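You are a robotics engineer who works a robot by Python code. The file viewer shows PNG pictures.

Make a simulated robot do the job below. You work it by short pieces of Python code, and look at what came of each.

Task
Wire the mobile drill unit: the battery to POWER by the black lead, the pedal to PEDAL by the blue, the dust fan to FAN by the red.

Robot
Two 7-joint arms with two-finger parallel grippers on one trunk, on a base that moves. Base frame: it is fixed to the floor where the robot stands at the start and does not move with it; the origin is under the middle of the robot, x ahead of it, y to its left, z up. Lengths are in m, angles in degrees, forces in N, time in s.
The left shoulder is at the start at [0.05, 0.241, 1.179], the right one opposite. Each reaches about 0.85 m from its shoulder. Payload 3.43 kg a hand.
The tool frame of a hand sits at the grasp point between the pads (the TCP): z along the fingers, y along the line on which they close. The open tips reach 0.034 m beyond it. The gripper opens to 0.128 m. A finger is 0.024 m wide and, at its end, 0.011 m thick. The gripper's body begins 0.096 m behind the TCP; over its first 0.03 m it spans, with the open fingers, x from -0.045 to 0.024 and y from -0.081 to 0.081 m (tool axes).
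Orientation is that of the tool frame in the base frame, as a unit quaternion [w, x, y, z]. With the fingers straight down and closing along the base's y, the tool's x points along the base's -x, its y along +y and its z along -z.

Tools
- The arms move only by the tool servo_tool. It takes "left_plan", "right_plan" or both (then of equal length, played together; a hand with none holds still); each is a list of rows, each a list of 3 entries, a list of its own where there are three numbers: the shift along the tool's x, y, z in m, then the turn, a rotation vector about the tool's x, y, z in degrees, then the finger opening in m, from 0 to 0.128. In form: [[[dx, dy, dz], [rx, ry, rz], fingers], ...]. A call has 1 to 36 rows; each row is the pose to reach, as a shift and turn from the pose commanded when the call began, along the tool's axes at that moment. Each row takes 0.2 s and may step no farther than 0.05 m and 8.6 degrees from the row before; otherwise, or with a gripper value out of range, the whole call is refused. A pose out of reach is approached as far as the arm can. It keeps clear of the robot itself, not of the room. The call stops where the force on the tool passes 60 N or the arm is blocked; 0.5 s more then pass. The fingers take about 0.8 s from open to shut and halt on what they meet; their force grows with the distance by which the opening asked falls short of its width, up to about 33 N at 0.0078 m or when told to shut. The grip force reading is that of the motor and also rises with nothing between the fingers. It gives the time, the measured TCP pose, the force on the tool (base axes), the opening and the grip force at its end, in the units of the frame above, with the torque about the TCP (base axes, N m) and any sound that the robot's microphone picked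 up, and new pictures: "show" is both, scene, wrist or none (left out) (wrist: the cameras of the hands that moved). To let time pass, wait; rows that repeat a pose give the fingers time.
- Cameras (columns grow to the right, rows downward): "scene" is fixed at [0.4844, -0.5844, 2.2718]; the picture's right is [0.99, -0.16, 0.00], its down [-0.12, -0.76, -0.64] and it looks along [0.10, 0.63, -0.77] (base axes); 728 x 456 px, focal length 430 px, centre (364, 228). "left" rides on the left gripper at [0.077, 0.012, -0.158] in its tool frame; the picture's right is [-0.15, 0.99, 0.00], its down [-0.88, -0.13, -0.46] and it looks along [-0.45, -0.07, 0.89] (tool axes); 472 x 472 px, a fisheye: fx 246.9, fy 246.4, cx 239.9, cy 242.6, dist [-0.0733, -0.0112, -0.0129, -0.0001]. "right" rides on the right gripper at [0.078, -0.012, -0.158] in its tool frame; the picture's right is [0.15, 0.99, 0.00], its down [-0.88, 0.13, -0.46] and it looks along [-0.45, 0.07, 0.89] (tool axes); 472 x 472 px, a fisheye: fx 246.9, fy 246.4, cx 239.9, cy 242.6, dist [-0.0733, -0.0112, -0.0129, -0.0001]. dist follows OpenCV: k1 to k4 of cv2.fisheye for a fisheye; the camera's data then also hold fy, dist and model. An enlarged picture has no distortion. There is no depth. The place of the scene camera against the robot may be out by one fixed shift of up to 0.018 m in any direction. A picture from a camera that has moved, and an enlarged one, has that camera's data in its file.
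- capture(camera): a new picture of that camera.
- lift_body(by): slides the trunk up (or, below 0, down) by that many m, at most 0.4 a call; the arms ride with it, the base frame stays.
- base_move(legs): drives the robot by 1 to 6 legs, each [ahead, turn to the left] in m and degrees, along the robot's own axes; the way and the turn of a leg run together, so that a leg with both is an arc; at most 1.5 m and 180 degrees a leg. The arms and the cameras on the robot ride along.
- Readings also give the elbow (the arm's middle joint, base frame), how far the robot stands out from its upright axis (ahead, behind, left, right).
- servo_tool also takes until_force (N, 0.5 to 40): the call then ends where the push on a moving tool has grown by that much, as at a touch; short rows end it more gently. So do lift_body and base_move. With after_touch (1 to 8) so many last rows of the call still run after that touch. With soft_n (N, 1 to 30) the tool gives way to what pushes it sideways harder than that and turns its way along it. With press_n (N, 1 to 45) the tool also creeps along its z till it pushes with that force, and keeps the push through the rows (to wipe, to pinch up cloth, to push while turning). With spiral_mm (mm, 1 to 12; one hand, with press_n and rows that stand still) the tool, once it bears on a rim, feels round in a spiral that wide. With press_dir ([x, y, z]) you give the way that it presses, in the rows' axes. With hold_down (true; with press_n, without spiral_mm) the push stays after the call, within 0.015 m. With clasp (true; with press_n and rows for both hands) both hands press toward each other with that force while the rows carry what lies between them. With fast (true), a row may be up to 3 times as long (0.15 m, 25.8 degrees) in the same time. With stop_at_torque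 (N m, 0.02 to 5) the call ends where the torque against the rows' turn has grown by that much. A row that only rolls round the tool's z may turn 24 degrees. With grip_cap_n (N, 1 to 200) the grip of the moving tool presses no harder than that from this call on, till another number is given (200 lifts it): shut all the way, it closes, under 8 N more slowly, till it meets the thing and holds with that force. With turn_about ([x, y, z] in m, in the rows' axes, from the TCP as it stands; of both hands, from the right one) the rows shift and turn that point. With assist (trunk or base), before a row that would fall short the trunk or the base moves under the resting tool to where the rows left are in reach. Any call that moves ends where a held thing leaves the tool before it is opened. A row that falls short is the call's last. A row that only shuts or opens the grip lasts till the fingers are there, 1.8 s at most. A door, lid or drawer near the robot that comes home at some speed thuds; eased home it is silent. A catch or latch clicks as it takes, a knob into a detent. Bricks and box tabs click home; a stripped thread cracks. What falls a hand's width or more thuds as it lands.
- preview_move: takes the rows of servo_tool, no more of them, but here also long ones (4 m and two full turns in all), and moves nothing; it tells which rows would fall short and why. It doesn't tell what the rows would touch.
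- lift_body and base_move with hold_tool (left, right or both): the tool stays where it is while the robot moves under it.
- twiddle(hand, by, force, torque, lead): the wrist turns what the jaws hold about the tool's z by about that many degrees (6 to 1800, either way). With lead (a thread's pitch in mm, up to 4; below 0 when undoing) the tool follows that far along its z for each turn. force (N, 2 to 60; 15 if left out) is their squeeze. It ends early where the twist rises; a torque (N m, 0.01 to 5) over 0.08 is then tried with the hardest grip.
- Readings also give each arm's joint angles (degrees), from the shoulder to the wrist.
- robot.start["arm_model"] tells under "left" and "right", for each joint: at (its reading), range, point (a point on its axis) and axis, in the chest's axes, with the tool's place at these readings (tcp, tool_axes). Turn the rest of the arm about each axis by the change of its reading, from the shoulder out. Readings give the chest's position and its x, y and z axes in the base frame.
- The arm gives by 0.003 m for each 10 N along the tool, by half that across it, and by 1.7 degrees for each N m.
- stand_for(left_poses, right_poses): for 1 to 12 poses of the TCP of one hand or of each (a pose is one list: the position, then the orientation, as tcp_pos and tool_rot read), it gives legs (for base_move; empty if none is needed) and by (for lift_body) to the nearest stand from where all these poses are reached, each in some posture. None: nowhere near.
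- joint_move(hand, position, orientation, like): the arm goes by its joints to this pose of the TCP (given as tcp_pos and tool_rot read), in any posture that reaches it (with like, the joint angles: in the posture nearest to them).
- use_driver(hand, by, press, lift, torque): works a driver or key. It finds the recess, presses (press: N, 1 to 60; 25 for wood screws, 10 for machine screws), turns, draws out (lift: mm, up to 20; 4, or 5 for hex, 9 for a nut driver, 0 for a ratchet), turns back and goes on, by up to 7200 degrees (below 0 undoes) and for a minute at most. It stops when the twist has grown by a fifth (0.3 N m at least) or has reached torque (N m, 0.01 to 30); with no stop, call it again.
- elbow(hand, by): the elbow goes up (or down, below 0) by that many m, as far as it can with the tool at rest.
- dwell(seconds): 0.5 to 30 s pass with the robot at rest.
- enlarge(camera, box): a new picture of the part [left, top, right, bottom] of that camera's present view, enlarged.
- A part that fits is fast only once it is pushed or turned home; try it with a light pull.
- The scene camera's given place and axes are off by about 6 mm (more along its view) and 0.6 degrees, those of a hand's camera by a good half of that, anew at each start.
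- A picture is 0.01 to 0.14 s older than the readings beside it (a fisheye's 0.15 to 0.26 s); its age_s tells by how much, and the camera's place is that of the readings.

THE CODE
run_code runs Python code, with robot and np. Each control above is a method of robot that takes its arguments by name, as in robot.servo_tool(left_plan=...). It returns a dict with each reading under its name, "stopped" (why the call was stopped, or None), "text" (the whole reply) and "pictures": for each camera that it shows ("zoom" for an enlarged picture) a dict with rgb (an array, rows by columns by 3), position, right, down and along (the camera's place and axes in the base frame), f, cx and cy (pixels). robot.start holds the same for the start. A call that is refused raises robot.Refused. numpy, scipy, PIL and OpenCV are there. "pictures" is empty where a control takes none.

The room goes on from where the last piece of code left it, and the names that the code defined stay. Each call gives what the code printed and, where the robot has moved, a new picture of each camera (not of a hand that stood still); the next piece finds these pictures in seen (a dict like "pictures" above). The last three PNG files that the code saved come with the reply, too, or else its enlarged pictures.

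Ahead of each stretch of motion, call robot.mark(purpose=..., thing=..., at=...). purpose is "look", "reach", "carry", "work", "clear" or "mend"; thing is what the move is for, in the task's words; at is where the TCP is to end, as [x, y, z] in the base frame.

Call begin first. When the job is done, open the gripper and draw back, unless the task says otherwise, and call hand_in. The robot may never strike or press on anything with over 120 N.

Request:
begin()

```text
The code runs in /workdir/runs/start0.
clock: 0.0
left_tcp_pos: [0.3363, 0.1618, 1.1672]
left_tool_rot: [0.0, -0.001, 1.0, -0.001]
left_wrist_force: [0.1, -0.1, 0.5]
left_wrist_torque: [-0.02, 0.01, 0.02]
left_gripper_width: 0.1282
left_finger_force: 0.1
left_joint angles: [109.6, 40.0, -67.8, 112.6, -60.3, 114.4, -97.7]
left_elbow: [0.2819, 0.4257, 1.2703]
right_tcp_pos: [0.3447, -0.1445, 1.1097]
right_tool_rot: [0.0, -0.001, 1.0, 0.0]
right_wrist_force: [-0.2, 0.1, 0.3]
right_wrist_torque: [0.02, -0.01, -0.02]
right_gripper_width: 0.1281
right_finger_force: 0.1
right_joint angles: [97.5, 37.1, -64.3, 117.1, -69.5, 113.5, -94.3]
right_elbow: [0.3052, -0.4162, 1.2221]
trunk travel left (down, up): [-0.35, 0.051]
robot x, y, heading: [-0.0029, -0.0004, -0.1]
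stands out: [0.389, 0.28, 0.494, 0.482]
chest position: [0.0003, -0.0008, 1.1789]
chest axes: [[1.0, 0.0, 0.0], [0.0, 1.0, 0.0], [0.0, 0.0, 1.0]]
at 0 s; pictures: scene, right, left
```

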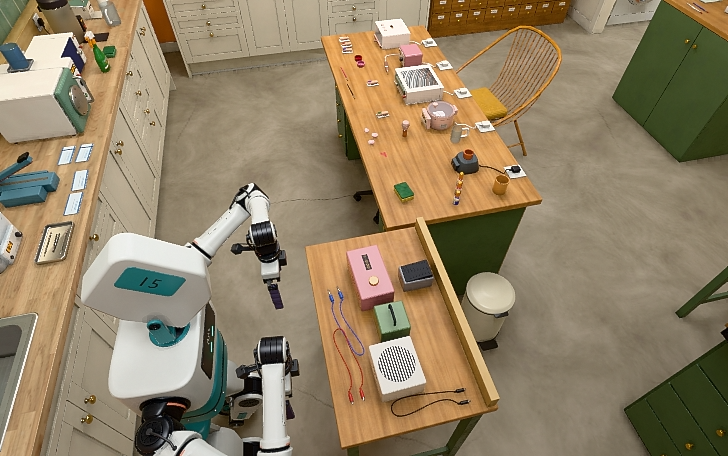

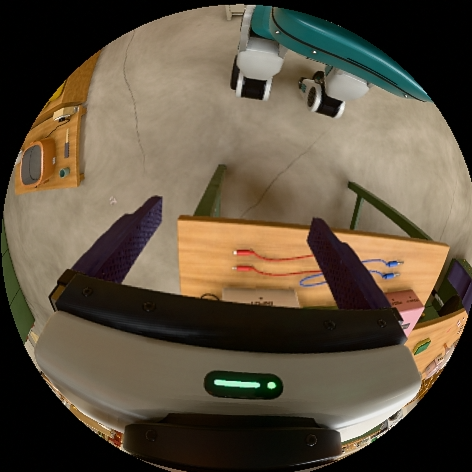

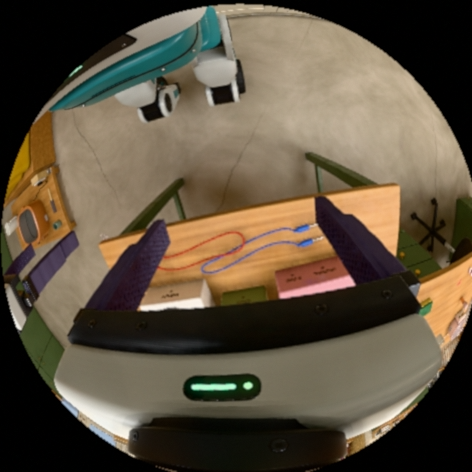

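```python
import json
print(robot.start.keys())
for k,v in robot.start['pictures'].items():
    print(k,{a:b for a,b in v.items() if a!='rgb'})
print(json.dumps(robot.start['arm_model']))
r=robot.enlarge(camera='scene',box=[300,220,500,440])
print(r['text'])
r=robot.enlarge(camera='scene',box=[335,235,445,345])
r=robot.enlarge(camera='scene',box=[350,330,480,430])
```

```text
dict_keys(['stopped', 'text', 'clock', 'left_tcp_pos', 'left_tool_rot', 'left_wrist_force', 'left_wrist_torque', 'left_gripper_width', 'left_finger_force', 'left_joint angles', 'left_elbow', 'right_tcp_pos', 'right_tool_rot', 'right_wrist_force', 'right_wrist_torque', 'right_gripper_width', 'right_finger_force', 'right_joint angles', 'right_elbow', 'trunk travel left (down, up)', 'robot x, y, heading', 'stands out', 'chest position', 'chest axes', 'pictures', 'arm_model'])
scene {'position': array([ 0.4844, -0.5844,  2.2718]), 'right': array([ 0.9872, -0.1596,  0.    ]), 'down': array([-0.1225, -0.7581, -0.6405]), 'along': array([ 0.1022,  0.6323, -0.7679]), 'f': 430.1, 'cx': 364.0, 'cy': 228.0, 'age_s': 0.122}
right {'position': array([ 0.2662, -0.1544,  1.269 ]), 'right': array([-0.1465,  0.9892,  0.    ]), 'down': array([0.8805, 0.1303, 0.4558]), 'along': array([ 0.4509,  0.0668, -0.8901]), 'f': 246.9, 'cx': 239.9, 'cy': 242.6, 'fy': 246.4, 'dist': array([-0.0733, -0.0112, -0.0129, -0.0001]), 'model': 'fisheye', 'age_s': 0.202}
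left {'position': array([0.2588, 0.1722, 1.3239]), 'right': array([ 0.1445,  0.9895, -0.0029]), 'down': array([ 0.8816, -0.1274,  0.4544]), 'along': array([ 0.4493, -0.0683, -0.8908]), 'f': 246.9, 'cx': 239.9, 'cy': 242.6, 'fy': 246.4, 'dist': array([-0.0733, -0.0112, -0.0129, -0.0001]), 'model': 'fisheye', 'age_s': 0.164}
{"left": {"at": [109.58, 40.01, -67.77, 112.61, -60.28, 114.4, -97.71], "range": [[-66.0, 170.0], [-23.0, 147.0], [-147.0, 147.0], [2.0, 144.0], [-164.0, 164.0], [-115.0, 115.0], [-172.0, 172.0]], "point": [[0.05, 0.1768, 0.0], [0.05, 0.2412, 0.0], [0.1171, 0.3009, 0.0239], [0.2824, 0.4263, 0.0907], [0.3109, 0.3462, 0.1395], [0.336, 0.1622, 0.2241], [0.336, 0.1621, 0.1691]], "axis": [[0.0, -1.0, 0.0], [-0.3352, 0.0, 0.9422], [-0.7216, -0.643, -0.2567], [0.5394, -0.2897, -0.7906], [-0.1232, 0.9017, -0.4145], [0.9908, 0.1352, -0.0005], [0.0003, 0.0016, 1.0]], "slides": [false, false, false, false, false, false, false], "tcp": [0.3359, 0.1618, -0.0119], "tool_axes": [[-1.0, -0.0011, 0.0003], [-0.0011, 1.0, -0.0016], [-0.0003, -0.0016, -1.0]]}, "right": {"at": [97.51, 37.05, -64.28, 117.07, -69.5, 113.51, -94.29], "range": [[-66.0, 170.0], [-23.0, 147.0], [-147.0, 147.0], [2.0, 144.0], [-164.0, 164.0], [-115.0, 115.0], [-172.0, 172.0]], "point": [[0.05, -0.1767, 0.0], [0.05, -0.2411, 0.0], [0.1236, -0.2972, 0.0097], [0.3049, -0.4136, 0.0424], [0.33, -0.33, 0.0871], [0.344, -0.1434, 0.1685], [0.3439, -0.1434, 0.1135]], "axis": [[0.0, -1.0, 0.0], [0.1307, 0.0, -0.9914], [0.7912, -0.6026, 0.1043], [-0.3771, -0.3464, 0.859], [0.0686, 0.9144, 0.3989], [-0.9972, 0.0747, 0.0001], [-0.0001, 0.0, -1.0]], "slides": [false, false, false, false, false, false, false], "tcp": [0.3439, -0.1434, -0.0675], "tool_axes": [[-1.0, -0.0001, 0.0001], [-0.0001, 1.0, 0.0], [-0.0001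, 0.0, -1.0]]}}
2.07 times; it has an f, cx and cy of its own
at 0 s; pictures: 002_zoom.png, 003_zoom.png, 004_zoom.png
```

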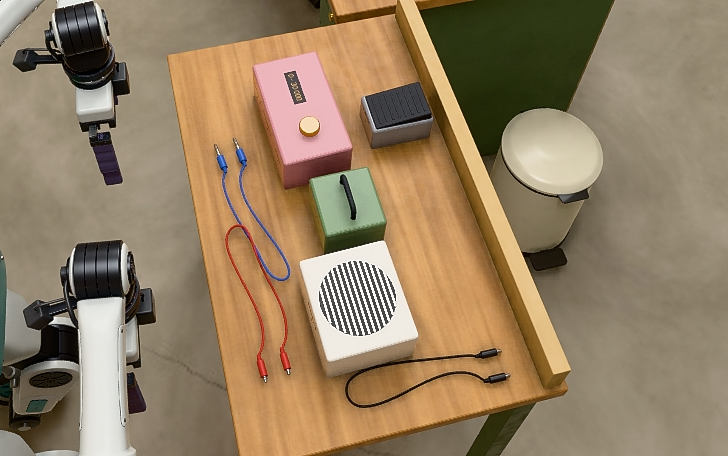

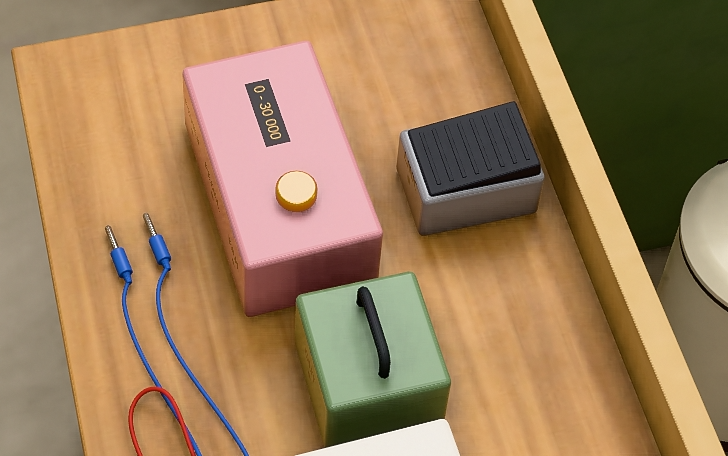

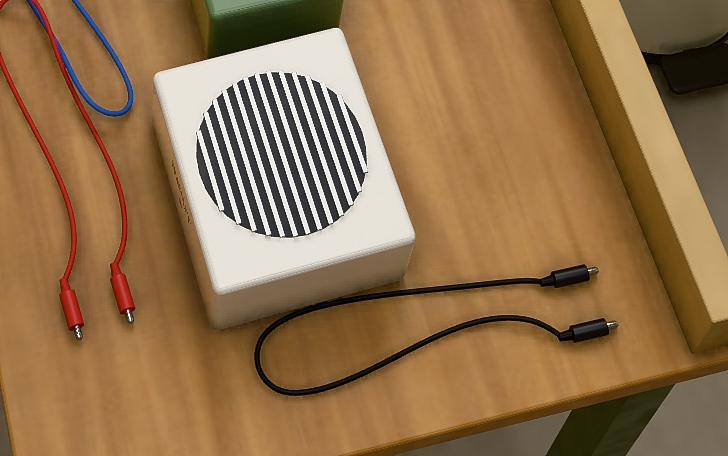

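```python
r=robot.enlarge(camera='left',box=[265,235,365,315]); print({a:b for a,b in r['pictures']['zoom'].items() if a!='rgb'}, r['pictures']['zoom']['rgb'].shape)
r=robot.enlarge(camera='left',box=[135,240,275,320])
r=robot.enlarge(camera='right',box=[200,235,320,315])
```

```text
{'position': array([0.2588, 0.1722, 1.3239]), 'right': array([ 0.1445,  0.9895, -0.0029]), 'down': array([ 0.8816, -0.1274,  0.4544]), 'along': array([ 0.4493, -0.0683, -0.8908]), 'f': 956.7, 'cx': -98.1, 'cy': 87.4, 'age_s': 0.164} (472, 472, 3)
at 0 s; pictures: 005_zoom.png, 006_zoom.png, 007_zoom.png
```

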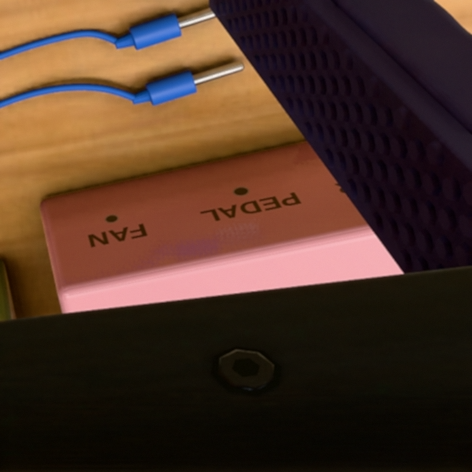

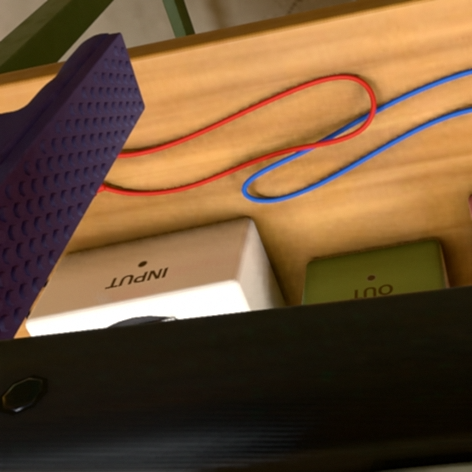

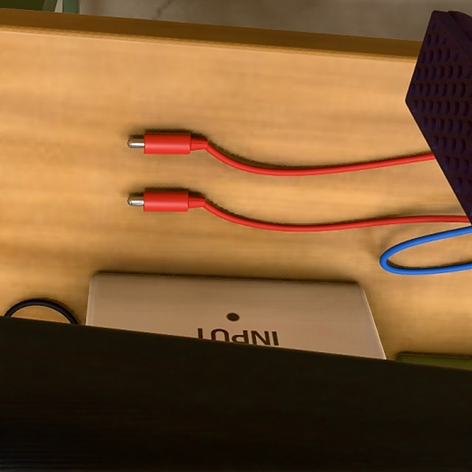

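```python
import cv2
from PIL import Image
from scipy.spatial.transform import Rotation as Rot
P={}
def z(name,cam,box):
    r=robot.enlarge(camera=cam,box=box); P[name]=r['pictures']['zoom']; return P[name]
def ray(p,u,v):
    if p.get('model')=='fisheye':
        K=np.array([[p['f'],0,p['cx']],[0,p['fy'],p['cy']],[0,0,1]])
        xy=cv2.fisheye.undistortPoints(np.array([[[u,v]]],float),K,np.array(p['dist'],float))[0,0]
    else:
        xy=[(u-p['cx'])/p['f'],(v-p['cy'])/p.get('fy',p['f'])]
    d=np.array(p['right'])*xy[0]+np.array(p['down'])*xy[1]+np.array(p['along'])
    return np.array(p['position']),d/np.linalg.norm(d)
def onplane(p,u,v,ax,val):
    o,d=ray(p,u,v); return o+d*(val-o[ax])/d[ax]
def tri(*obs):
    A=np.zeros((3,3));b=np.zeros(3);rs=[]
    for p,u,v in obs:
        o,d=ray(p,u,v);M=np.eye(3)-np.outer(d,d);A+=M;b+=M@o;rs.append((o,M))
    x=np.linalg.solve(A,b)
    return x,[round(float(np.linalg.norm(M@(x-o))),4) for o,M in rs]
def proj(p,X):
    d=np.array(X)-np.array(p['position'])
    c=np.array([d@p['right'],d@p['down'],d@p['along']])
    if p.get('model')=='fisheye':
        r=np.hypot(c[0],c[1]);th=np.arctan2(r,c[2]);k=p['dist']
        td=th*(1+k[0]*th**2+k[1]*th**4+k[2]*th**6+k[3]*th**8)
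        return np.array([p['cx']+p['f']*td*c[0]/r,p['cy']+p['fy']*td*c[1]/r])
    return np.array([p['cx']+p['f']*c[0]/c[2],p['cy']+p.get('fy',p['f'])*c[1]/c[2]])
np.set_printoptions(precision=4,suppress=True)
z('s_blue','scene',[318,275,378,325])
z('s_red','scene',[335,365,395,415])
z('s_pedal','scene',[385,250,445,300])
```

```text
at 0 s; pictures: 008_zoom.png, 009_zoom.png, 010_zoom.png
```

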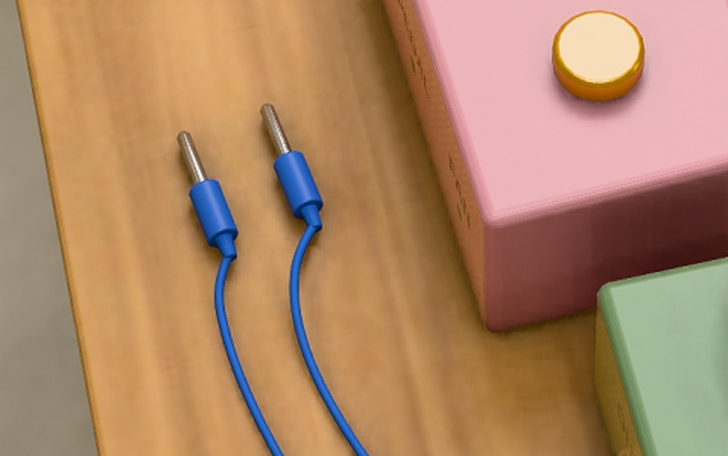

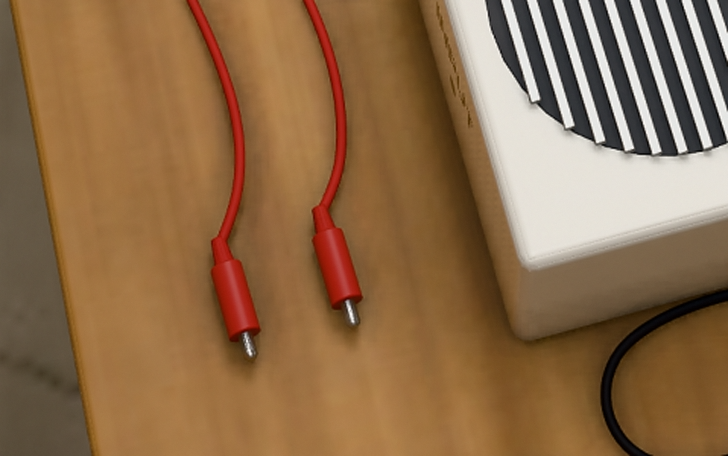

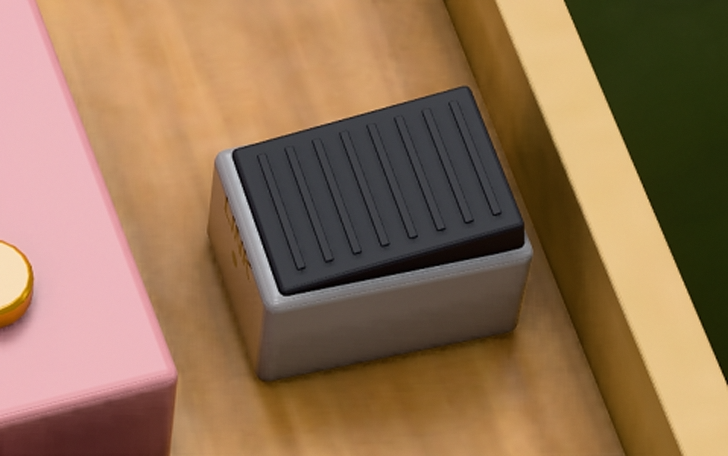

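```python
z('r_unit','right',[370,250,440,330])
z('r_blue','right',[365,245,415,295])
z('s_black','scene',[435,375,485,415])
```

```text
at 0 s; pictures: 011_zoom.png, 012_zoom.png, 013_zoom.png
```

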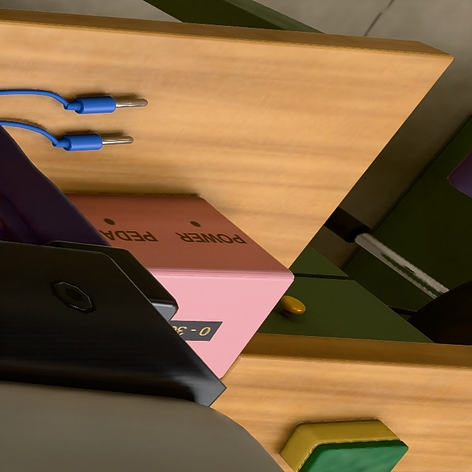

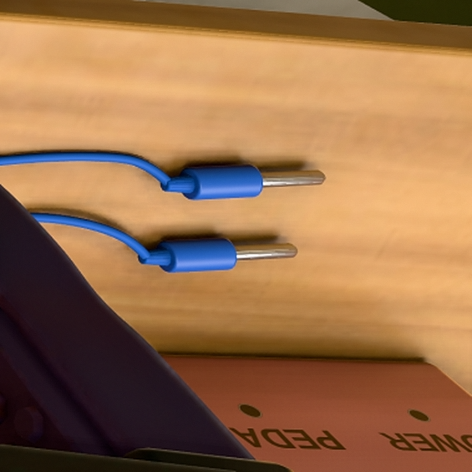

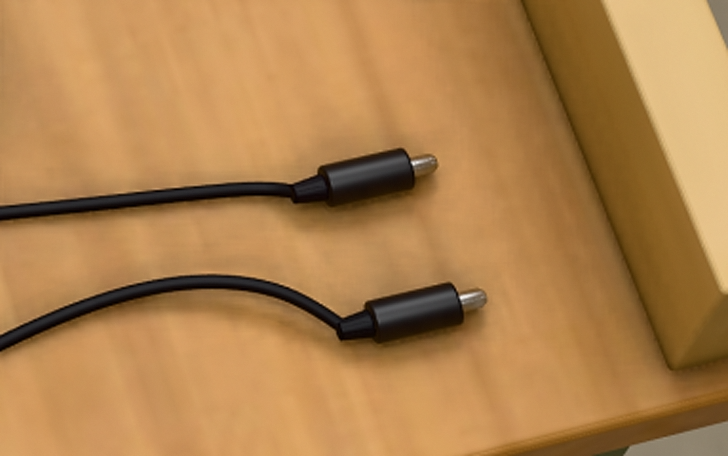

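```python
z('l_unit','left',[265,235,365,315]); z('l_fan','left',[135,240,275,320]); z('r_red','right',[200,235,320,315])
z('s_all','scene',[300,220,500,440]); z('s_unit','scene',[335,235,445,345]); z('s_fan','scene',[350,330,480,430])
print('blue2 tip',tri((P['s_blue'],266,104),(P['r_blue'],297,250),(P['l_unit'],243,66)))
print('blue2 tip rl',tri((P['r_blue'],297,250),(P['l_unit'],243,66)))
print('blue2 front',tri((P['s_blue'],288,156),(P['r_blue'],236,254),(P['l_unit'],194,81)))
print('blue2 end',tri((P['s_blue'],316,228),(P['r_blue'],143,258),(P['l_unit'],136,97)))
print('blue1 tip',tri((P['s_blue'],183,131),(P['r_blue'],326,177)))
print('blue1 front',tri((P['s_blue'],204,185),(P['r_blue'],262,181),(P['l_unit'],179,24)))
print('blue1 end',tri((P['s_blue'],229,256),(P['r_blue'],165,185),(P['l_unit'],118,43)))
print('red1 tip',tri((P['s_red'],252,358),(P['r_red'],127,142)))
print('red1 end',tri((P['s_red'],219,238),(P['r_red'],207,144)))
print('red2 tip',tri((P['s_red'],355,325),(P['r_red'],128,201)))
print('red2 end',tri((P['s_red'],320,207),(P['r_red'],205,202)))
print('PEDAL',tri((P['r_blue'],250,411),(P['l_unit'],241,191)))
print('INPUT',tri((P['r_red'],233,317),(P['l_fan'],143,264)))
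print('table corner',tri((P['r_unit'],453,57),(P['s_all'],168,55)))
print('unit top corner NW',tri((P['r_unit'],293,273),(P['s_unit'],184,68)))
print('unit top corner SW',tri((P['l_unit'],60,288),(P['s_unit'],247,268)))
print('unit bot corner SW',tri((P['l_unit'],42,200),(P['s_unit'],248,316)))
print('fan top NW',tri((P['l_fan'],239,281),(P['s_fan'],154,74)))
print('fan top SW',tri((P['l_fan'],26,322),(P['s_fan'],215,294)))
print('fan bot SW',tri((P['r_red'],91,274),(P['s_fan'],215,329)))
```

```text
blue2 tip (array([0.5257, 0.3316, 0.8212]), [0.0008, 0.0007, 0.0012])
blue2 tip rl (array([0.5262, 0.3324, 0.8208]), [0.0008, 0.0008])
blue2 front (array([0.5311, 0.3035, 0.8227]), [0.0011, 0.0014, 0.0007])
blue2 end (array([0.54  , 0.2695, 0.818 ]), [0.0013, 0.0009, 0.0011])
blue1 tip (array([0.4881, 0.324 , 0.8207]), [0.0008, 0.0008])
blue1 front (array([0.4937, 0.2955, 0.8225]), [0.0015, 0.0016, 0.0004])
blue1 end (array([0.502 , 0.2605, 0.8193]), [0.001, 0.0006, 0.0009])
red1 tip (array([ 0.5197, -0.129 ,  0.8216]), [0.0034, 0.0034])
red1 end (array([ 0.5144, -0.084 ,  0.8203]), [0.0028, 0.0028])
red2 tip (array([ 0.5583, -0.1234,  0.8223]), [0.003, 0.003])
red2 end (array([ 0.5528, -0.0787,  0.8208]), [0.0025, 0.0025])
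PEDAL (array([0.5925, 0.3227, 0.8516]), [0.0003, 0.0003])
INPUT (array([ 0.6108, -0.0556,  0.8507]), [0.0009, 0.0009])
table corner (array([0.4144, 0.5552, 0.8142]), [0.0014, 0.0014])
unit top corner NW (array([0.579 , 0.4323, 0.9058]), [0.0001, 0.0001])
unit top corner SW (array([0.6045, 0.2079, 0.9053]), [0.0004, 0.0004])
unit bot corner SW (array([0.6053, 0.209 , 0.8178]), [0.0005, 0.0005])
fan top NW (array([0.6014, 0.031 , 0.8972]), [0.0009, 0.0009])
fan top SW (array([ 0.6159, -0.1351,  0.8988]), [0.0007, 0.0007])
fan bot SW (array([ 0.6167, -0.1379,  0.82  ]), [0.0039, 0.0039])
at 0 s; pictures: 017_zoom.png, 018_zoom.png, 019_zoom.png
```

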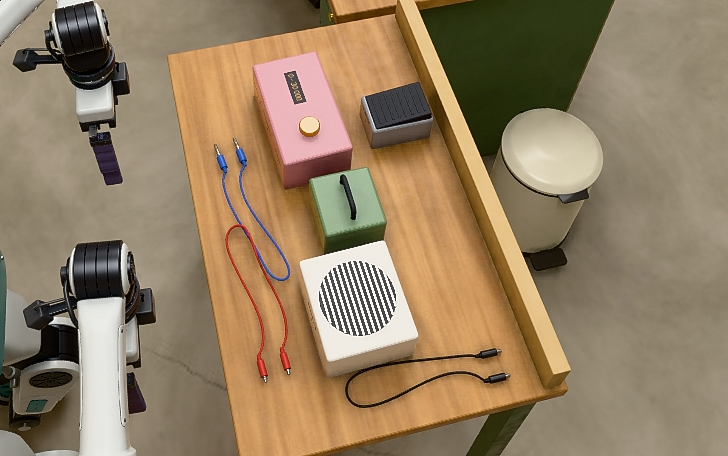

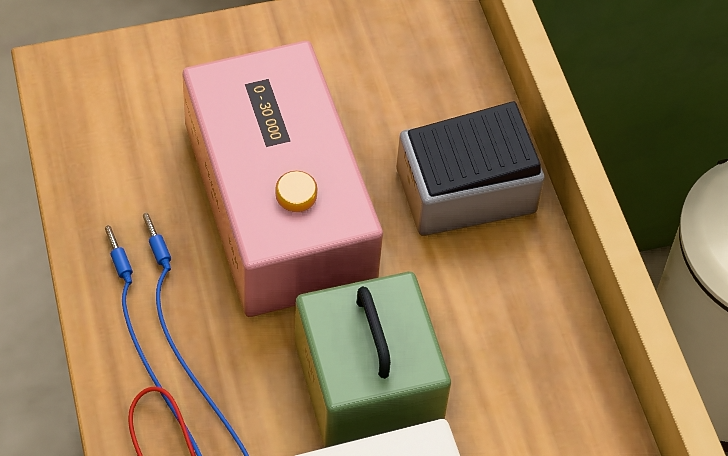

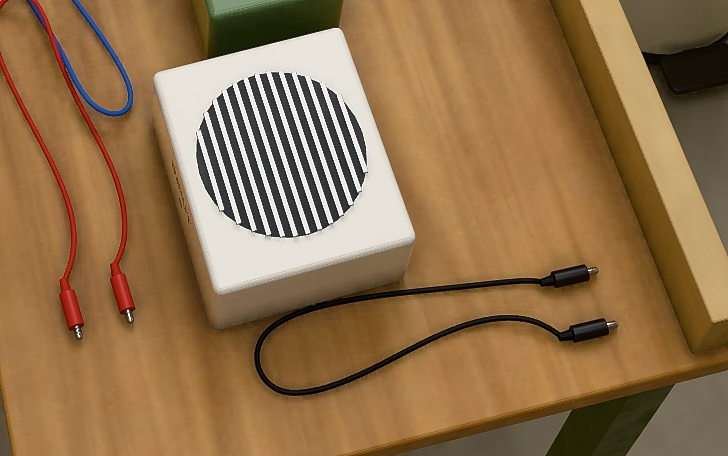

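```python
ZT=0.8145
def S(name,u,v,zz): return onplane(P[name],u,v,2,zz)
for n,u,v in [('unit NW',184,68),('unit NE',309,42),('unit SE',383,235),('unit SW',247,268)]: print(n,S('s_unit',u,v,0.9055))
print('unit botSE',S('s_unit',378,280,ZT))
for h in (0.885,0.895,0.905):
    print('batt',h,[S('s_unit',u,v,h) for u,v in [(296,296),(414,272),(451,385),(327,413)]])
print('batt botSW',S('s_unit',326,446,ZT), 'l', S('l_fan',306,260,ZT),S('l_fan',441,238,ZT))
print('pedal bot SW',S('s_pedal',260,381,ZT),'SE',S('s_pedal',516,330,ZT),'NW',S('s_pedal',208,237,ZT))
for h in (0.865,0.875,0.885): print('pedal top',h,S('s_pedal',270,308,h),S('s_pedal',218,151,h),S('s_pedal',533,250,h))
print('pedal hole',S('s_pedal',235,258,0.851),S('s_pedal',235,258,0.845))
for n,u,v in [('fan NW',154,74),('fan NE',342,28),('fan SE',415,240),('fan SW',215,294)]: print(n,S('s_fan',u,v,0.898))
print('blackA tip',S('s_black',438,161,0.822),'front',S('s_black',410,168,0.822),'back',S('s_black',325,187,0.822),'end',S('s_black',293,193,0.822))
print('blackB tip',S('s_black',487,297,0.822),'front',S('s_black',458,303,0.822),'back',S('s_black',372,322,0.822),'end',S('s_black',339,329,0.822))
def plen(name,pts):
    X=np.array([S(name,u,v,ZT+0.002) for u,v in pts]); return np.linalg.norm(np.diff(X,axis=0),axis=1).sum(),X
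L,X=plen('s_fan',[(541,282),(500,282),(440,289),(380,294),(330,302),(290,315),(264,336),(257,360),(268,384),(295,393),(330,386),(380,364),(430,340),(475,322),(510,318),(540,324),(560,337)]);print('black',L,X)
L,X=plen('s_all',[(225,173),(223,183),(229,202),(240,224),(254,248),(265,270),(275,279),(286,279),(289,270),(281,252),(263,228),(248,206),(241,186),(241,174),(245,166)]);print('blue',L,X)
L,X=plen('s_all',[(259,354),(263,338),(260,318),(249,294),(235,267),(227,246),(228,232),(237,226),(246,231),(253,248),(263,272),(278,298),(286,320),(286,337),(282,348)]);print('red',L,X)
print('table',[S('s_all',u,v,ZT) for u,v in [(168,55),(236,455),(567,392),(545,388),(397,15)]])
for n,pp,u,v in [('POWER','r_blue',421,415),('PEDAL','r_blue',250,411),('FAN','l_unit',112,219),('PEDAL','l_unit',241,191),('OUT','l_fan',371,278),('INPUT','l_fan',143,264)]:
    print(n,S(pp,u,v,0.851))
```

```text
unit NW [0.579  0.4326 0.9055]
unit NE [0.7023 0.4443 0.9055]
unit SE [0.7287 0.2212 0.9055]
unit SW [0.6042 0.2074 0.9055]
unit botSE [0.7305 0.2281 0.8145]
batt 0.885 [array([0.6442, 0.1846, 0.885 ]), array([0.7518, 0.1916, 0.885 ]), array([0.7592, 0.0796, 0.885 ]), array([0.6506, 0.0711, 0.885 ])]
batt 0.895 [array([0.643 , 0.1791, 0.895 ]), array([0.7498, 0.186 , 0.895 ]), array([0.7572, 0.0748, 0.895 ]), array([0.6494, 0.0664, 0.895 ])]
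batt 0.905 [array([0.6419, 0.1735, 0.905 ]), array([0.7479, 0.1804, 0.905 ]), array([0.7552, 0.07  , 0.905 ]), array([0.6482, 0.0617, 0.905 ])]
batt botSW [0.6524 0.0741 0.8145] l [0.6545 0.0659 0.8145] [0.6478 0.1824 0.8145]
pedal bot SW [0.7798 0.2689 0.8145] SE [0.8953 0.2762 0.8145] NW [0.7732 0.3448 0.8145]
pedal top 0.865 [0.7815 0.2735 0.865 ] [0.7768 0.3555 0.865 ] [0.8985 0.284  0.865 ]
pedal top 0.875 [0.7794 0.2674 0.875 ] [0.7747 0.3488 0.875 ] [0.8956 0.2778 0.875 ]
pedal top 0.885 [0.7773 0.2613 0.885 ] [0.7726 0.3421 0.885 ] [0.8926 0.2716 0.885 ]
pedal hole [0.7751 0.3091 0.851 ] [0.7764 0.3129 0.845 ]
fan NW [0.6007 0.0299 0.898 ]
fan NE [0.7468 0.0435 0.898 ]
fan SE [ 0.7609 -0.121   0.898 ]
fan SW [ 0.6154 -0.1353  0.898 ]
blackA tip [ 0.9038 -0.138   0.822 ] front [ 0.8951 -0.1387  0.822 ] back [ 0.8688 -0.14    0.822 ] end [ 0.8591 -0.1402  0.822 ]
blackB tip [ 0.9057 -0.1777  0.822 ] front [ 0.8969 -0.178   0.822 ] back [ 0.8708 -0.1792  0.822 ] end [ 0.8609 -0.1796  0.822 ]
black 0.47302806531246444 [[ 0.8608 -0.1382  0.8165]
 [ 0.8311 -0.1334  0.8165]
 [ 0.7864 -0.1313  0.8165]
 [ 0.7422 -0.1278  0.8165]
 [ 0.7048 -0.1276  0.8165]
 [ 0.6741 -0.132   0.8165]
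 [ 0.6525 -0.1435  0.8165]
 [ 0.6442 -0.1591  0.8165]
 [ 0.6486 -0.1764  0.8165]
 [ 0.6662 -0.1855  0.8165]
 [ 0.6917 -0.1848  0.8165]
 [ 0.7304 -0.1758  0.8165]
 [ 0.7699 -0.1653  0.8165]
 [ 0.8053 -0.1583  0.8165]
 [ 0.8311 -0.1596  0.8165]
 [ 0.8513 -0.1671  0.8165]
 [ 0.8629 -0.1783  0.8165]]
blue 0.496807264649385 [[0.4999 0.2601 0.8165]
 [0.4939 0.2399 0.8165]
 [0.5003 0.1996 0.8165]
 [0.5146 0.1533 0.8165]
 [0.533  0.104  0.8165]
 [0.5462 0.0608 0.8165]
 [0.5608 0.0421 0.8165]
 [0.5793 0.0391 0.8165]
 [0.5869 0.0543 0.8165]
 [0.5784 0.0891 0.8165]
 [0.5539 0.1391 0.8165]
 [0.5332 0.1862 0.8165]
 [0.5258 0.2285 0.8165]
 [0.529  0.2533 0.8165]
 [0.5384 0.2689 0.8165]]
red 0.48933699176584583 [[ 0.5163 -0.079   0.8165]
 [ 0.5264 -0.0544  0.8165]
 [ 0.5261 -0.0208  0.8165]
 [ 0.5135  0.0229  0.8165]
 [ 0.496   0.0745  0.8165]
 [ 0.4869  0.1152  0.8165]
 [ 0.4917  0.1414  0.8165]
 [ 0.5088  0.1503  0.8165]
 [ 0.5234  0.1382  0.8165]
 [ 0.5313  0.1043  0.8165]
 [ 0.5423  0.0578  0.8165]
 [ 0.5608  0.0083  0.8165]
 [ 0.5682 -0.031   0.8165]
 [ 0.5637 -0.0588  0.8165]
 [ 0.5545 -0.0755  0.8165]]
table [array([0.4157, 0.5539, 0.8145]), array([ 0.4613, -0.2223,  0.8145]), array([ 0.9872, -0.2145,  0.8145]), array([ 0.9551, -0.2031,  0.8145]), array([0.9055, 0.5833, 0.8145])]
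POWER [0.5836 0.3996 0.851 ]
PEDAL [0.5925 0.3232 0.851 ]
FAN [0.6024 0.2472 0.851 ]
PEDAL [0.5933 0.323  0.851 ]
OUT [0.6515 0.1221 0.851 ]
INPUT [ 0.6116 -0.0558  0.851 ]
at 0 s; pictures: none, as the robot has not moved
```

```python
print('rail foot',S('s_pedal',445,0,ZT),S('s_pedal',627,455,ZT),S('s_black',671,368,ZT))
z('r_base','right',[170,0,400,230]); z('l_base','left',[110,0,350,240]); z('s_base','scene',[150,270,370,456])
print(robot.stand_for(right_poses=[[0.88,-0.139,0.85,0,0,1,0]]))
```

```text
rail foot [0.9092 0.4555 0.8145] [0.9257 0.2084 0.8145] [ 0.9537 -0.2032  0.8145]
{'stopped': None, 'text': 'legs: [[0.225, 0.0], [0.0, 30.0]]\nby: -0.1', 'legs': [[0.225, 0.0], [0.0, 30.0]], 'by': -0.1, 'pictures': {}}
at 0 s; pictures: scene, 020_zoom.png, 021_zoom.png, 022_zoom.png
```

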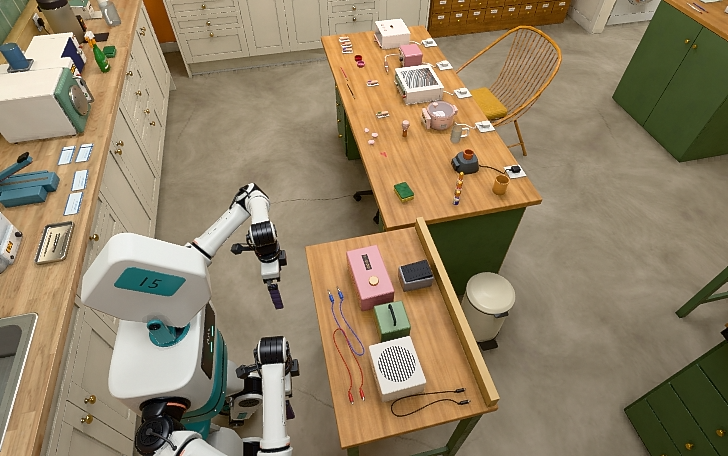

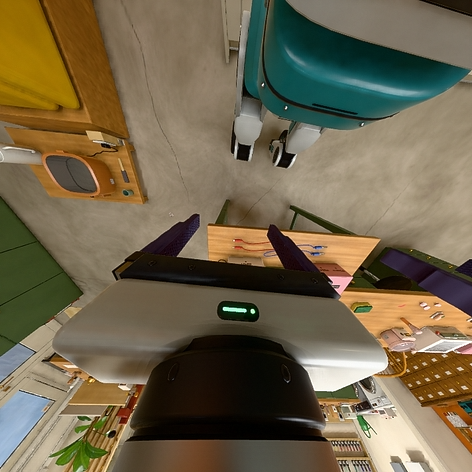

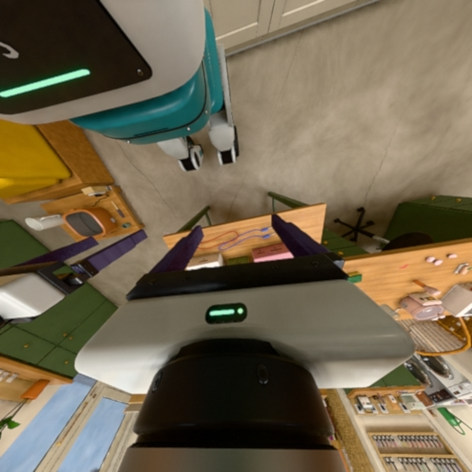

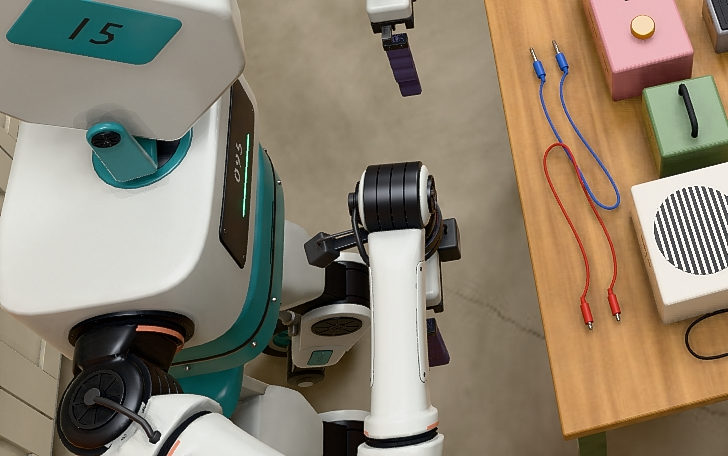

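```python
R0=robot.start['pictures']['right'];L0=robot.start['pictures']['left'];S0=robot.start['pictures']['scene']
print('right leg foot',onplane(R0,222,165,2,0),onplane(L0,183,179,2,0),tri((R0,222,165),(L0,183,179)))
print('left leg foot',onplane(R0,350,183,2,0),onplane(L0,307,154,2,0),tri((R0,350,183),(L0,307,154)))
print('knee R',tri((R0,255,99),(L0,150,120)),'knee L',tri((R0,330,117),(L0,222,103)))
print('chest front',tri((P['s_base'],273,302),(P['r_base'],290,108)))
AM=robot.start['arm_model']
def fk(hand,q,full=False):
    m=AM[hand];R=np.eye(3);t=np.zeros(3);pts=[]
    for i in range(7):
        p=np.array(m['point'][i]);a=np.array(m['axis'][i]);a=a/np.linalg.norm(a)
        pts.append(R@p+t)
        Ri=Rot.from_rotvec(a*np.radians(q[i]-m['at'][i])).as_matrix()
        t=R@(p-Ri@p)+t;R=R@Ri
    T=np.array(m['tool_axes']).T
    if full: return R@np.array(m['tcp'])+t,R@T,pts
    return R@np.array(m['tcp'])+t,R@T
for h in ('left','right'):
    p=np.array(AM[h]['point']);print(np.linalg.norm(p[3]-p[1]),np.linalg.norm(p[5]-p[3]),np.linalg.norm(np.array(AM[h]['tcp'])-p[5]))
z('r_tip','right',[120,180,360,300])
```

```text
right leg foot [ 0.4762 -0.2167  0.    ] [ 0.4871 -0.1853  0.    ] (array([ 0.5057, -0.2235, -0.1419]), [0.0058, 0.0058])
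left leg foot [0.4392 0.5051 0.    ] [0.4388 0.5135 0.    ] (array([ 0.4433,  0.5218, -0.0321]), [0.0002, 0.0002])
knee R (array([ 0.1623, -0.1239,  0.5142]), [0.0015, 0.0015]) knee L (array([0.1604, 0.1251, 0.4955]), [0.0023, 0.0023])
chest front (array([ 0.139 , -0.0779,  0.9808]), [0.0057, 0.0057])
0.3106416906984637 0.3006947455477066 0.2360003601692167
0.31068958785257034 0.30072921374552225 0.23600002118643973
at 0 s; pictures: 025_zoom.png
```

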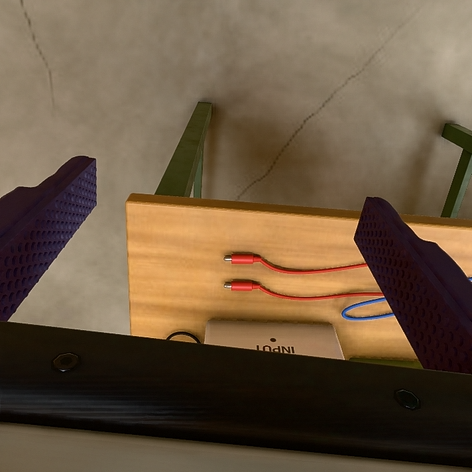

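```python
from scipy.optimize import least_squares
RD=np.diag([-1.,1,-1])
def Rz(a): return Rot.from_euler('z',a,degrees=True).as_matrix()
def Ry(a): return Rot.from_euler('y',a,degrees=True).as_matrix()
def Rx(a): return Rot.from_euler('x',a,degrees=True).as_matrix()
def RT(yaw,tilt=0,roll=0): return Rz(yaw)@Rx(roll)@Ry(-tilt)@RD   # tilt>0: fingers lean toward the heading
def quat(R):
    q=Rot.from_matrix(R).as_quat();return [q[3],q[0],q[1],q[2]]
def unq(q): return Rot.from_quat([q[1],q[2],q[3],q[0]]).as_matrix()
def ik(hand,p,R,stand,q0=None,w=0.0003):
    bx,by,hd,cz=stand;Rb=Rz(hd);pc=Rb.T@(np.array(p)-[bx,by,cz]);Rc=Rb.T@R
    rg=np.array(AM[hand]['range']);qn=np.array([60,45,-50,90,-70,80,-90.]) if q0 is None else np.array(q0,float)
    qn=np.clip(qn,rg[:,0]+1,rg[:,1]-1)
    def f(q):
        a,b=fk(hand,q);return np.r_[a-pc,0.3*Rot.from_matrix(b.T@Rc).as_rotvec(),w*0.03*(q-qn)]
    s=least_squares(f,qn,bounds=(rg[:,0],rg[:,1]));e=f(s.x)
    a,b,pts=fk(hand,s.x,True)
    return s.x,np.linalg.norm(e[:6]),[Rb@x+[bx,by,cz] for x in pts]
poses={'blkA':([0.879,-0.139,0.85],3),'blkB':([0.881,-0.179,0.85],3),'OUT':([0.625,0.12,0.879],4),'POWER':([0.555,0.397,0.879],6),
'blue1':([0.497,0.28,0.85],101),'blue2':([0.534,0.288,0.85],101),'ped':([0.79,0.31,0.879],4),'PEDAL':([0.54,0.318,0.879],6),
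'red1':([0.517,-0.104,0.85],-83),'red2':([0.555,-0.099,0.85],-83),'INPUT':([0.58,-0.058,0.879],5),'FAN':([0.57,0.244,0.879],6)}
for stand in [(0.23,0.12,12,1.179),(0.22,0.11,15,1.15)]:
    print(stand)
    for n,(p,yw) in poses.items():
        out=''
        for h in ('left','right'):
            q,e,pts=ik(h,p,RT(yw),stand)
            out+=f' | {h[0]} e={e:.3f} {np.round(q).astype(int)} elb {np.round(pts[3],2)}'
        print(n,out)
```

```text
(0.23, 0.12, 12, 1.179)
blkA  | l e=0.204 [  77  -23  -90   42 -103   63 -123] elb [0.52 0.29 1.12] | r e=0.000 [  73   42  -74   55 -103   86 -159] elb [ 0.6  -0.24  1.11]
blkB  | l e=0.230 [  77  -23  -90   45 -104   60 -120] elb [0.52 0.29 1.11] | r e=0.000 [  72   44  -74   53 -102   86 -164] elb [ 0.59 -0.26  1.11]
OUT  | l e=0.000 [  76   -1  -87   87 -104   93 -101] elb [0.53 0.4  1.11] | r e=0.000 [  69   29  -79  111 -107   97  -92] elb [ 0.62 -0.18  1.08]
POWER  | l e=0.000 [  63   51  -72  121 -106   96 -119] elb [0.37 0.63 1.09] | r e=0.007 [  79  -23  -90   61 -101   88  -90] elb [0.57 0.09 1.13]
blue1  | l e=0.000 [  50   32  -71  129 -119  107   -4] elb [0.41 0.56 1.01] | r e=0.000 [  76   -5  -95   98 -105   88 -165] elb [0.61 0.   1.1 ]
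blue2  | l e=0.000 [  54   32  -71  123 -117  104   -9] elb [0.42 0.56 1.02] | r e=0.000 [  77   -4  -95   92 -103   87 -172] elb [ 0.61 -0.    1.11]
ped  | l e=0.000 [  80    7  -82   51 -102   89 -145] elb [0.52 0.45 1.13] | r e=0.011 [  83  -23  -90   14  -94   83 -135] elb [0.57 0.09 1.15]
PEDAL  | l e=0.000 [  66   39  -77  124 -107   98 -104] elb [0.42 0.59 1.08] | r e=0.000 [  75   -9  -88   85 -105   93  -81] elb [0.6  0.02 1.1 ]
red1  | l e=0.068 [  63  -23  -90   81 -116   88 -172] elb [0.5  0.28 1.05] | r e=0.014 [  49   80  -75  144 -113   82  -20] elb [ 0.45 -0.39  1.13]
red2  | l e=0.068 [  71  -23  -93   78 -110   83 -172] elb [0.51 0.28 1.09] | r e=0.000 [  41   76  -62  140 -112   86  -23] elb [ 0.46 -0.38  1.12]
INPUT  | l e=0.038 [  76  -23  -90   73 -104   87  -91] elb [0.52 0.29 1.11] | r e=0.000 [  54   66  -66  137 -106   94 -106] elb [ 0.51 -0.35  1.1 ]
FAN  | l e=0.000 [  70   24  -82  113 -106   97  -99] elb [0.48 0.53 1.08] | r e=0.000 [  73    5  -85   98 -106   95  -82] elb [ 0.62 -0.05  1.09]
(0.22, 0.11, 15, 1.15)
blkA  | l e=0.215 [  80  -23  -90   45 -101   63 -124] elb [0.51 0.29 1.1 ] | r e=0.000 [  74   46  -73   58 -102   89 -157] elb [ 0.6  -0.25  1.09]
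blkB  | l e=0.241 [  79  -23  -90   47 -102   61 -121] elb [0.51 0.29 1.1 ] | r e=0.000 [  74   48  -72   56 -102   89 -162] elb [ 0.59 -0.27  1.1 ]
OUT  | l e=0.000 [  79   -4  -85   83 -101   94 -105] elb [0.51 0.4  1.1 ] | r e=0.000 [  72   30  -76  112 -103  100  -91] elb [ 0.62 -0.18  1.07]
POWER  | l e=0.000 [  68   47  -71  117 -102   99 -123] elb [0.35 0.62 1.07] | r e=0.000 [ 84 -23 -90  57 -96  89 -91] elb [0.56 0.1  1.12]
blue1  | l e=0.000 [  58   30  -71  127 -112  107   -5] elb [0.4  0.55 1.01] | r e=0.000 [  78   -3  -92   98 -102   91 -165] elb [0.61 0.   1.09]
blue2  | l e=0.000 [  60   30  -71  120 -111  105  -11] elb [0.41 0.55 1.02] | r e=0.000 [  78   -2  -91   92 -102   90 -172] elb [ 0.62 -0.    1.09]
ped  | l e=0.000 [  84    0  -82   40 -100   90 -152] elb [0.51 0.42 1.12] | r e=0.009 [  86  -23  -89    9  -93   86 -137] elb [0.56 0.1  1.13]
PEDAL  | l e=0.000 [  70   36  -75  120 -102  100 -108] elb [0.4  0.58 1.07] | r e=0.000 [  79   -7  -85   85 -102   95  -80] elb [0.6  0.03 1.09]
red1  | l e=0.074 [  71  -23  -90   84 -109   86 -172] elb [0.5  0.29 1.06] | r e=0.024 [  58   82  -76  144 -104   84  -20] elb [ 0.46 -0.39  1.12]
red2  | l e=0.075 [  77  -23  -93   80 -104   82 -172] elb [0.5  0.29 1.09] | r e=0.000 [  45   79  -60  143 -106   87  -20] elb [ 0.47 -0.39  1.1 ]
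INPUT  | l e=0.045 [ 82 -23 -90  74 -98  86 -93] elb [0.51 0.29 1.11] | r e=0.000 [  56   68  -62  138 -101   97 -104] elb [ 0.52 -0.35  1.08]
FAN  | l e=0.000 [  74   21  -80  110 -102   99 -102] elb [0.46 0.52 1.07] | r e=0.000 [  76    7  -83   98 -103   98  -81] elb [ 0.63 -0.05  1.08]
at 0 s; pictures: none, as the robot has not moved
```

```python
stand=(0.223,0.104,20,1.179)
for n in ('blkA','blkB','OUT','POWER'):
    p,yw=poses[n];q,e,pts=ik('right',p,RT(yw),stand);print(n,round(e,4),np.round(q))
ST={}
def upd(r):
    global last
    last=r
    for k,v in r.items():
        if k not in('pictures','text'): ST[k]=v
    return r
upd(robot.start)
def pose(h): return np.array(ST[h+'_tcp_pos']),unq(ST[h+'_tool_rot'])
robot.mark(purpose='reach',thing='black lead',at=[0.60,0.09,1.11])
r=upd(robot.base_move(legs=[[0.125,40],[0.125,-20]]));print(r['text'])
```

```text
blkA 0.0 [  67.   54.  -70.   65. -103.   86. -154.]
blkB 0.0 [  67.   57.  -68.   63. -102.   86. -159.]
OUT 0.0 [  67.   36.  -76.  115. -107.   98.  -88.]
POWER 0.0 [  78.  -18.  -87.   61. -104.   90.  -88.]
clock: 3.7
left_tcp_pos: [0.4833, 0.3748, 1.1661]
left_tool_rot: [-0.001, -0.178, 0.984, -0.001]
left_wrist_force: [1.4, 0.0, 0.8]
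left_wrist_torque: [-0.03, -0.02, 0.05]
left_gripper_width: 0.1282
left_finger_force: 0.1
left_joint angles: [109.6, 40.0, -67.7, 112.6, -60.3, 114.4, -97.7]
left_elbow: [0.3403, 0.6022, 1.2692]
right_tcp_pos: [0.5972, 0.0914, 1.1109]
right_tool_rot: [-0.001, -0.177, 0.984, 0.0]
right_wrist_force: [1.3, 0.8, -1.1]
right_wrist_torque: [0.01, -0.02, 0.01]
right_gripper_width: 0.1281
right_finger_force: 0.0
right_joint angles: [97.5, 37.0, -64.3, 117.1, -69.5, 113.5, -94.3]
right_elbow: [0.6563, -0.1748, 1.2184]
trunk travel left (down, up): [-0.35, 0.051]
robot x, y, heading: [0.2244, 0.1038, 20.2]
stands out: [0.389, 0.28, 0.493, 0.482]
chest position: [0.225, 0.106, 1.1785]
chest axes: [[0.9376, 0.3476, -0.0003], [-0.3476, 0.9376, 0.0002], [0.0003, -0.0001, 1.0]]
at 4 s; pictures: scene, right, left
```

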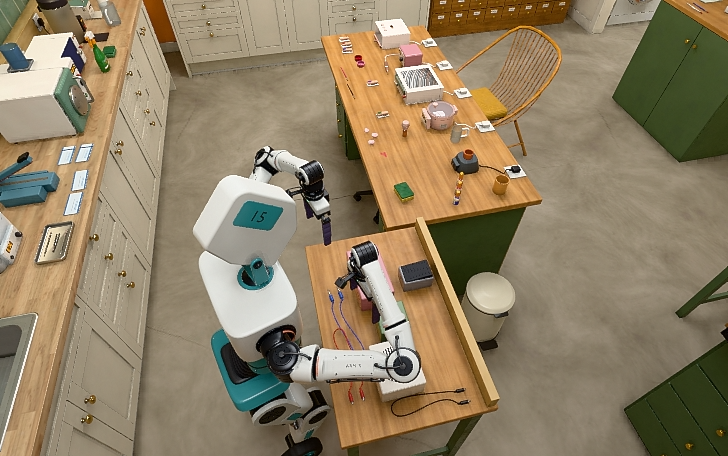

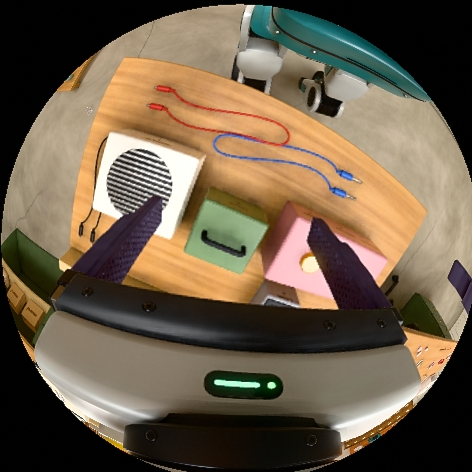

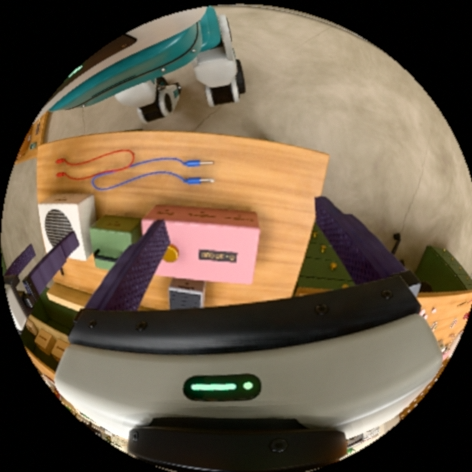

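```python
def look(name,cam,X,half=30):
    c=robot.capture(camera=cam)['pictures'][cam];P[name+'_f']=c
    u,v=proj(c,X);H,W=c['rgb'].shape[:2]
    hw=half*W/H
    b=[int(round(max(0,u-hw))),int(round(max(0,v-half))),int(round(min(W,u+hw))),int(round(min(H,v+half)))]
    p=z(name,cam,b);print(name,b,'f',p['f'],'X at',proj(p,X));return p
SK={'POWER':[0.5836,0.3996,0.851],'PEDAL':[0.5925,0.3227,0.851],'FAN':[0.602,0.247,0.851],'OUT':[0.6515,0.1221,0.851],'INPUT':[0.611,-0.0556,0.851],'ped':[0.776,0.309,0.851]}
look('l2_unit','left',SK['PEDAL'],62);look('r2_out','right',SK['OUT'],40);look('l2_ped','left',SK['ped'],30)
```

```text
l2_unit [143, 151, 267, 275] f 832.7 X at [254.0452 253.5812]
r2_out [201, 165, 281, 245] f 1379.5 X at [233.2392 247.7118]
l2_ped [159, 252, 219, 312] f 1745.1 X at [249.2339 225.5564]
at 4 s; pictures: 029_zoom.png, 031_zoom.png, 033_zoom.png
```

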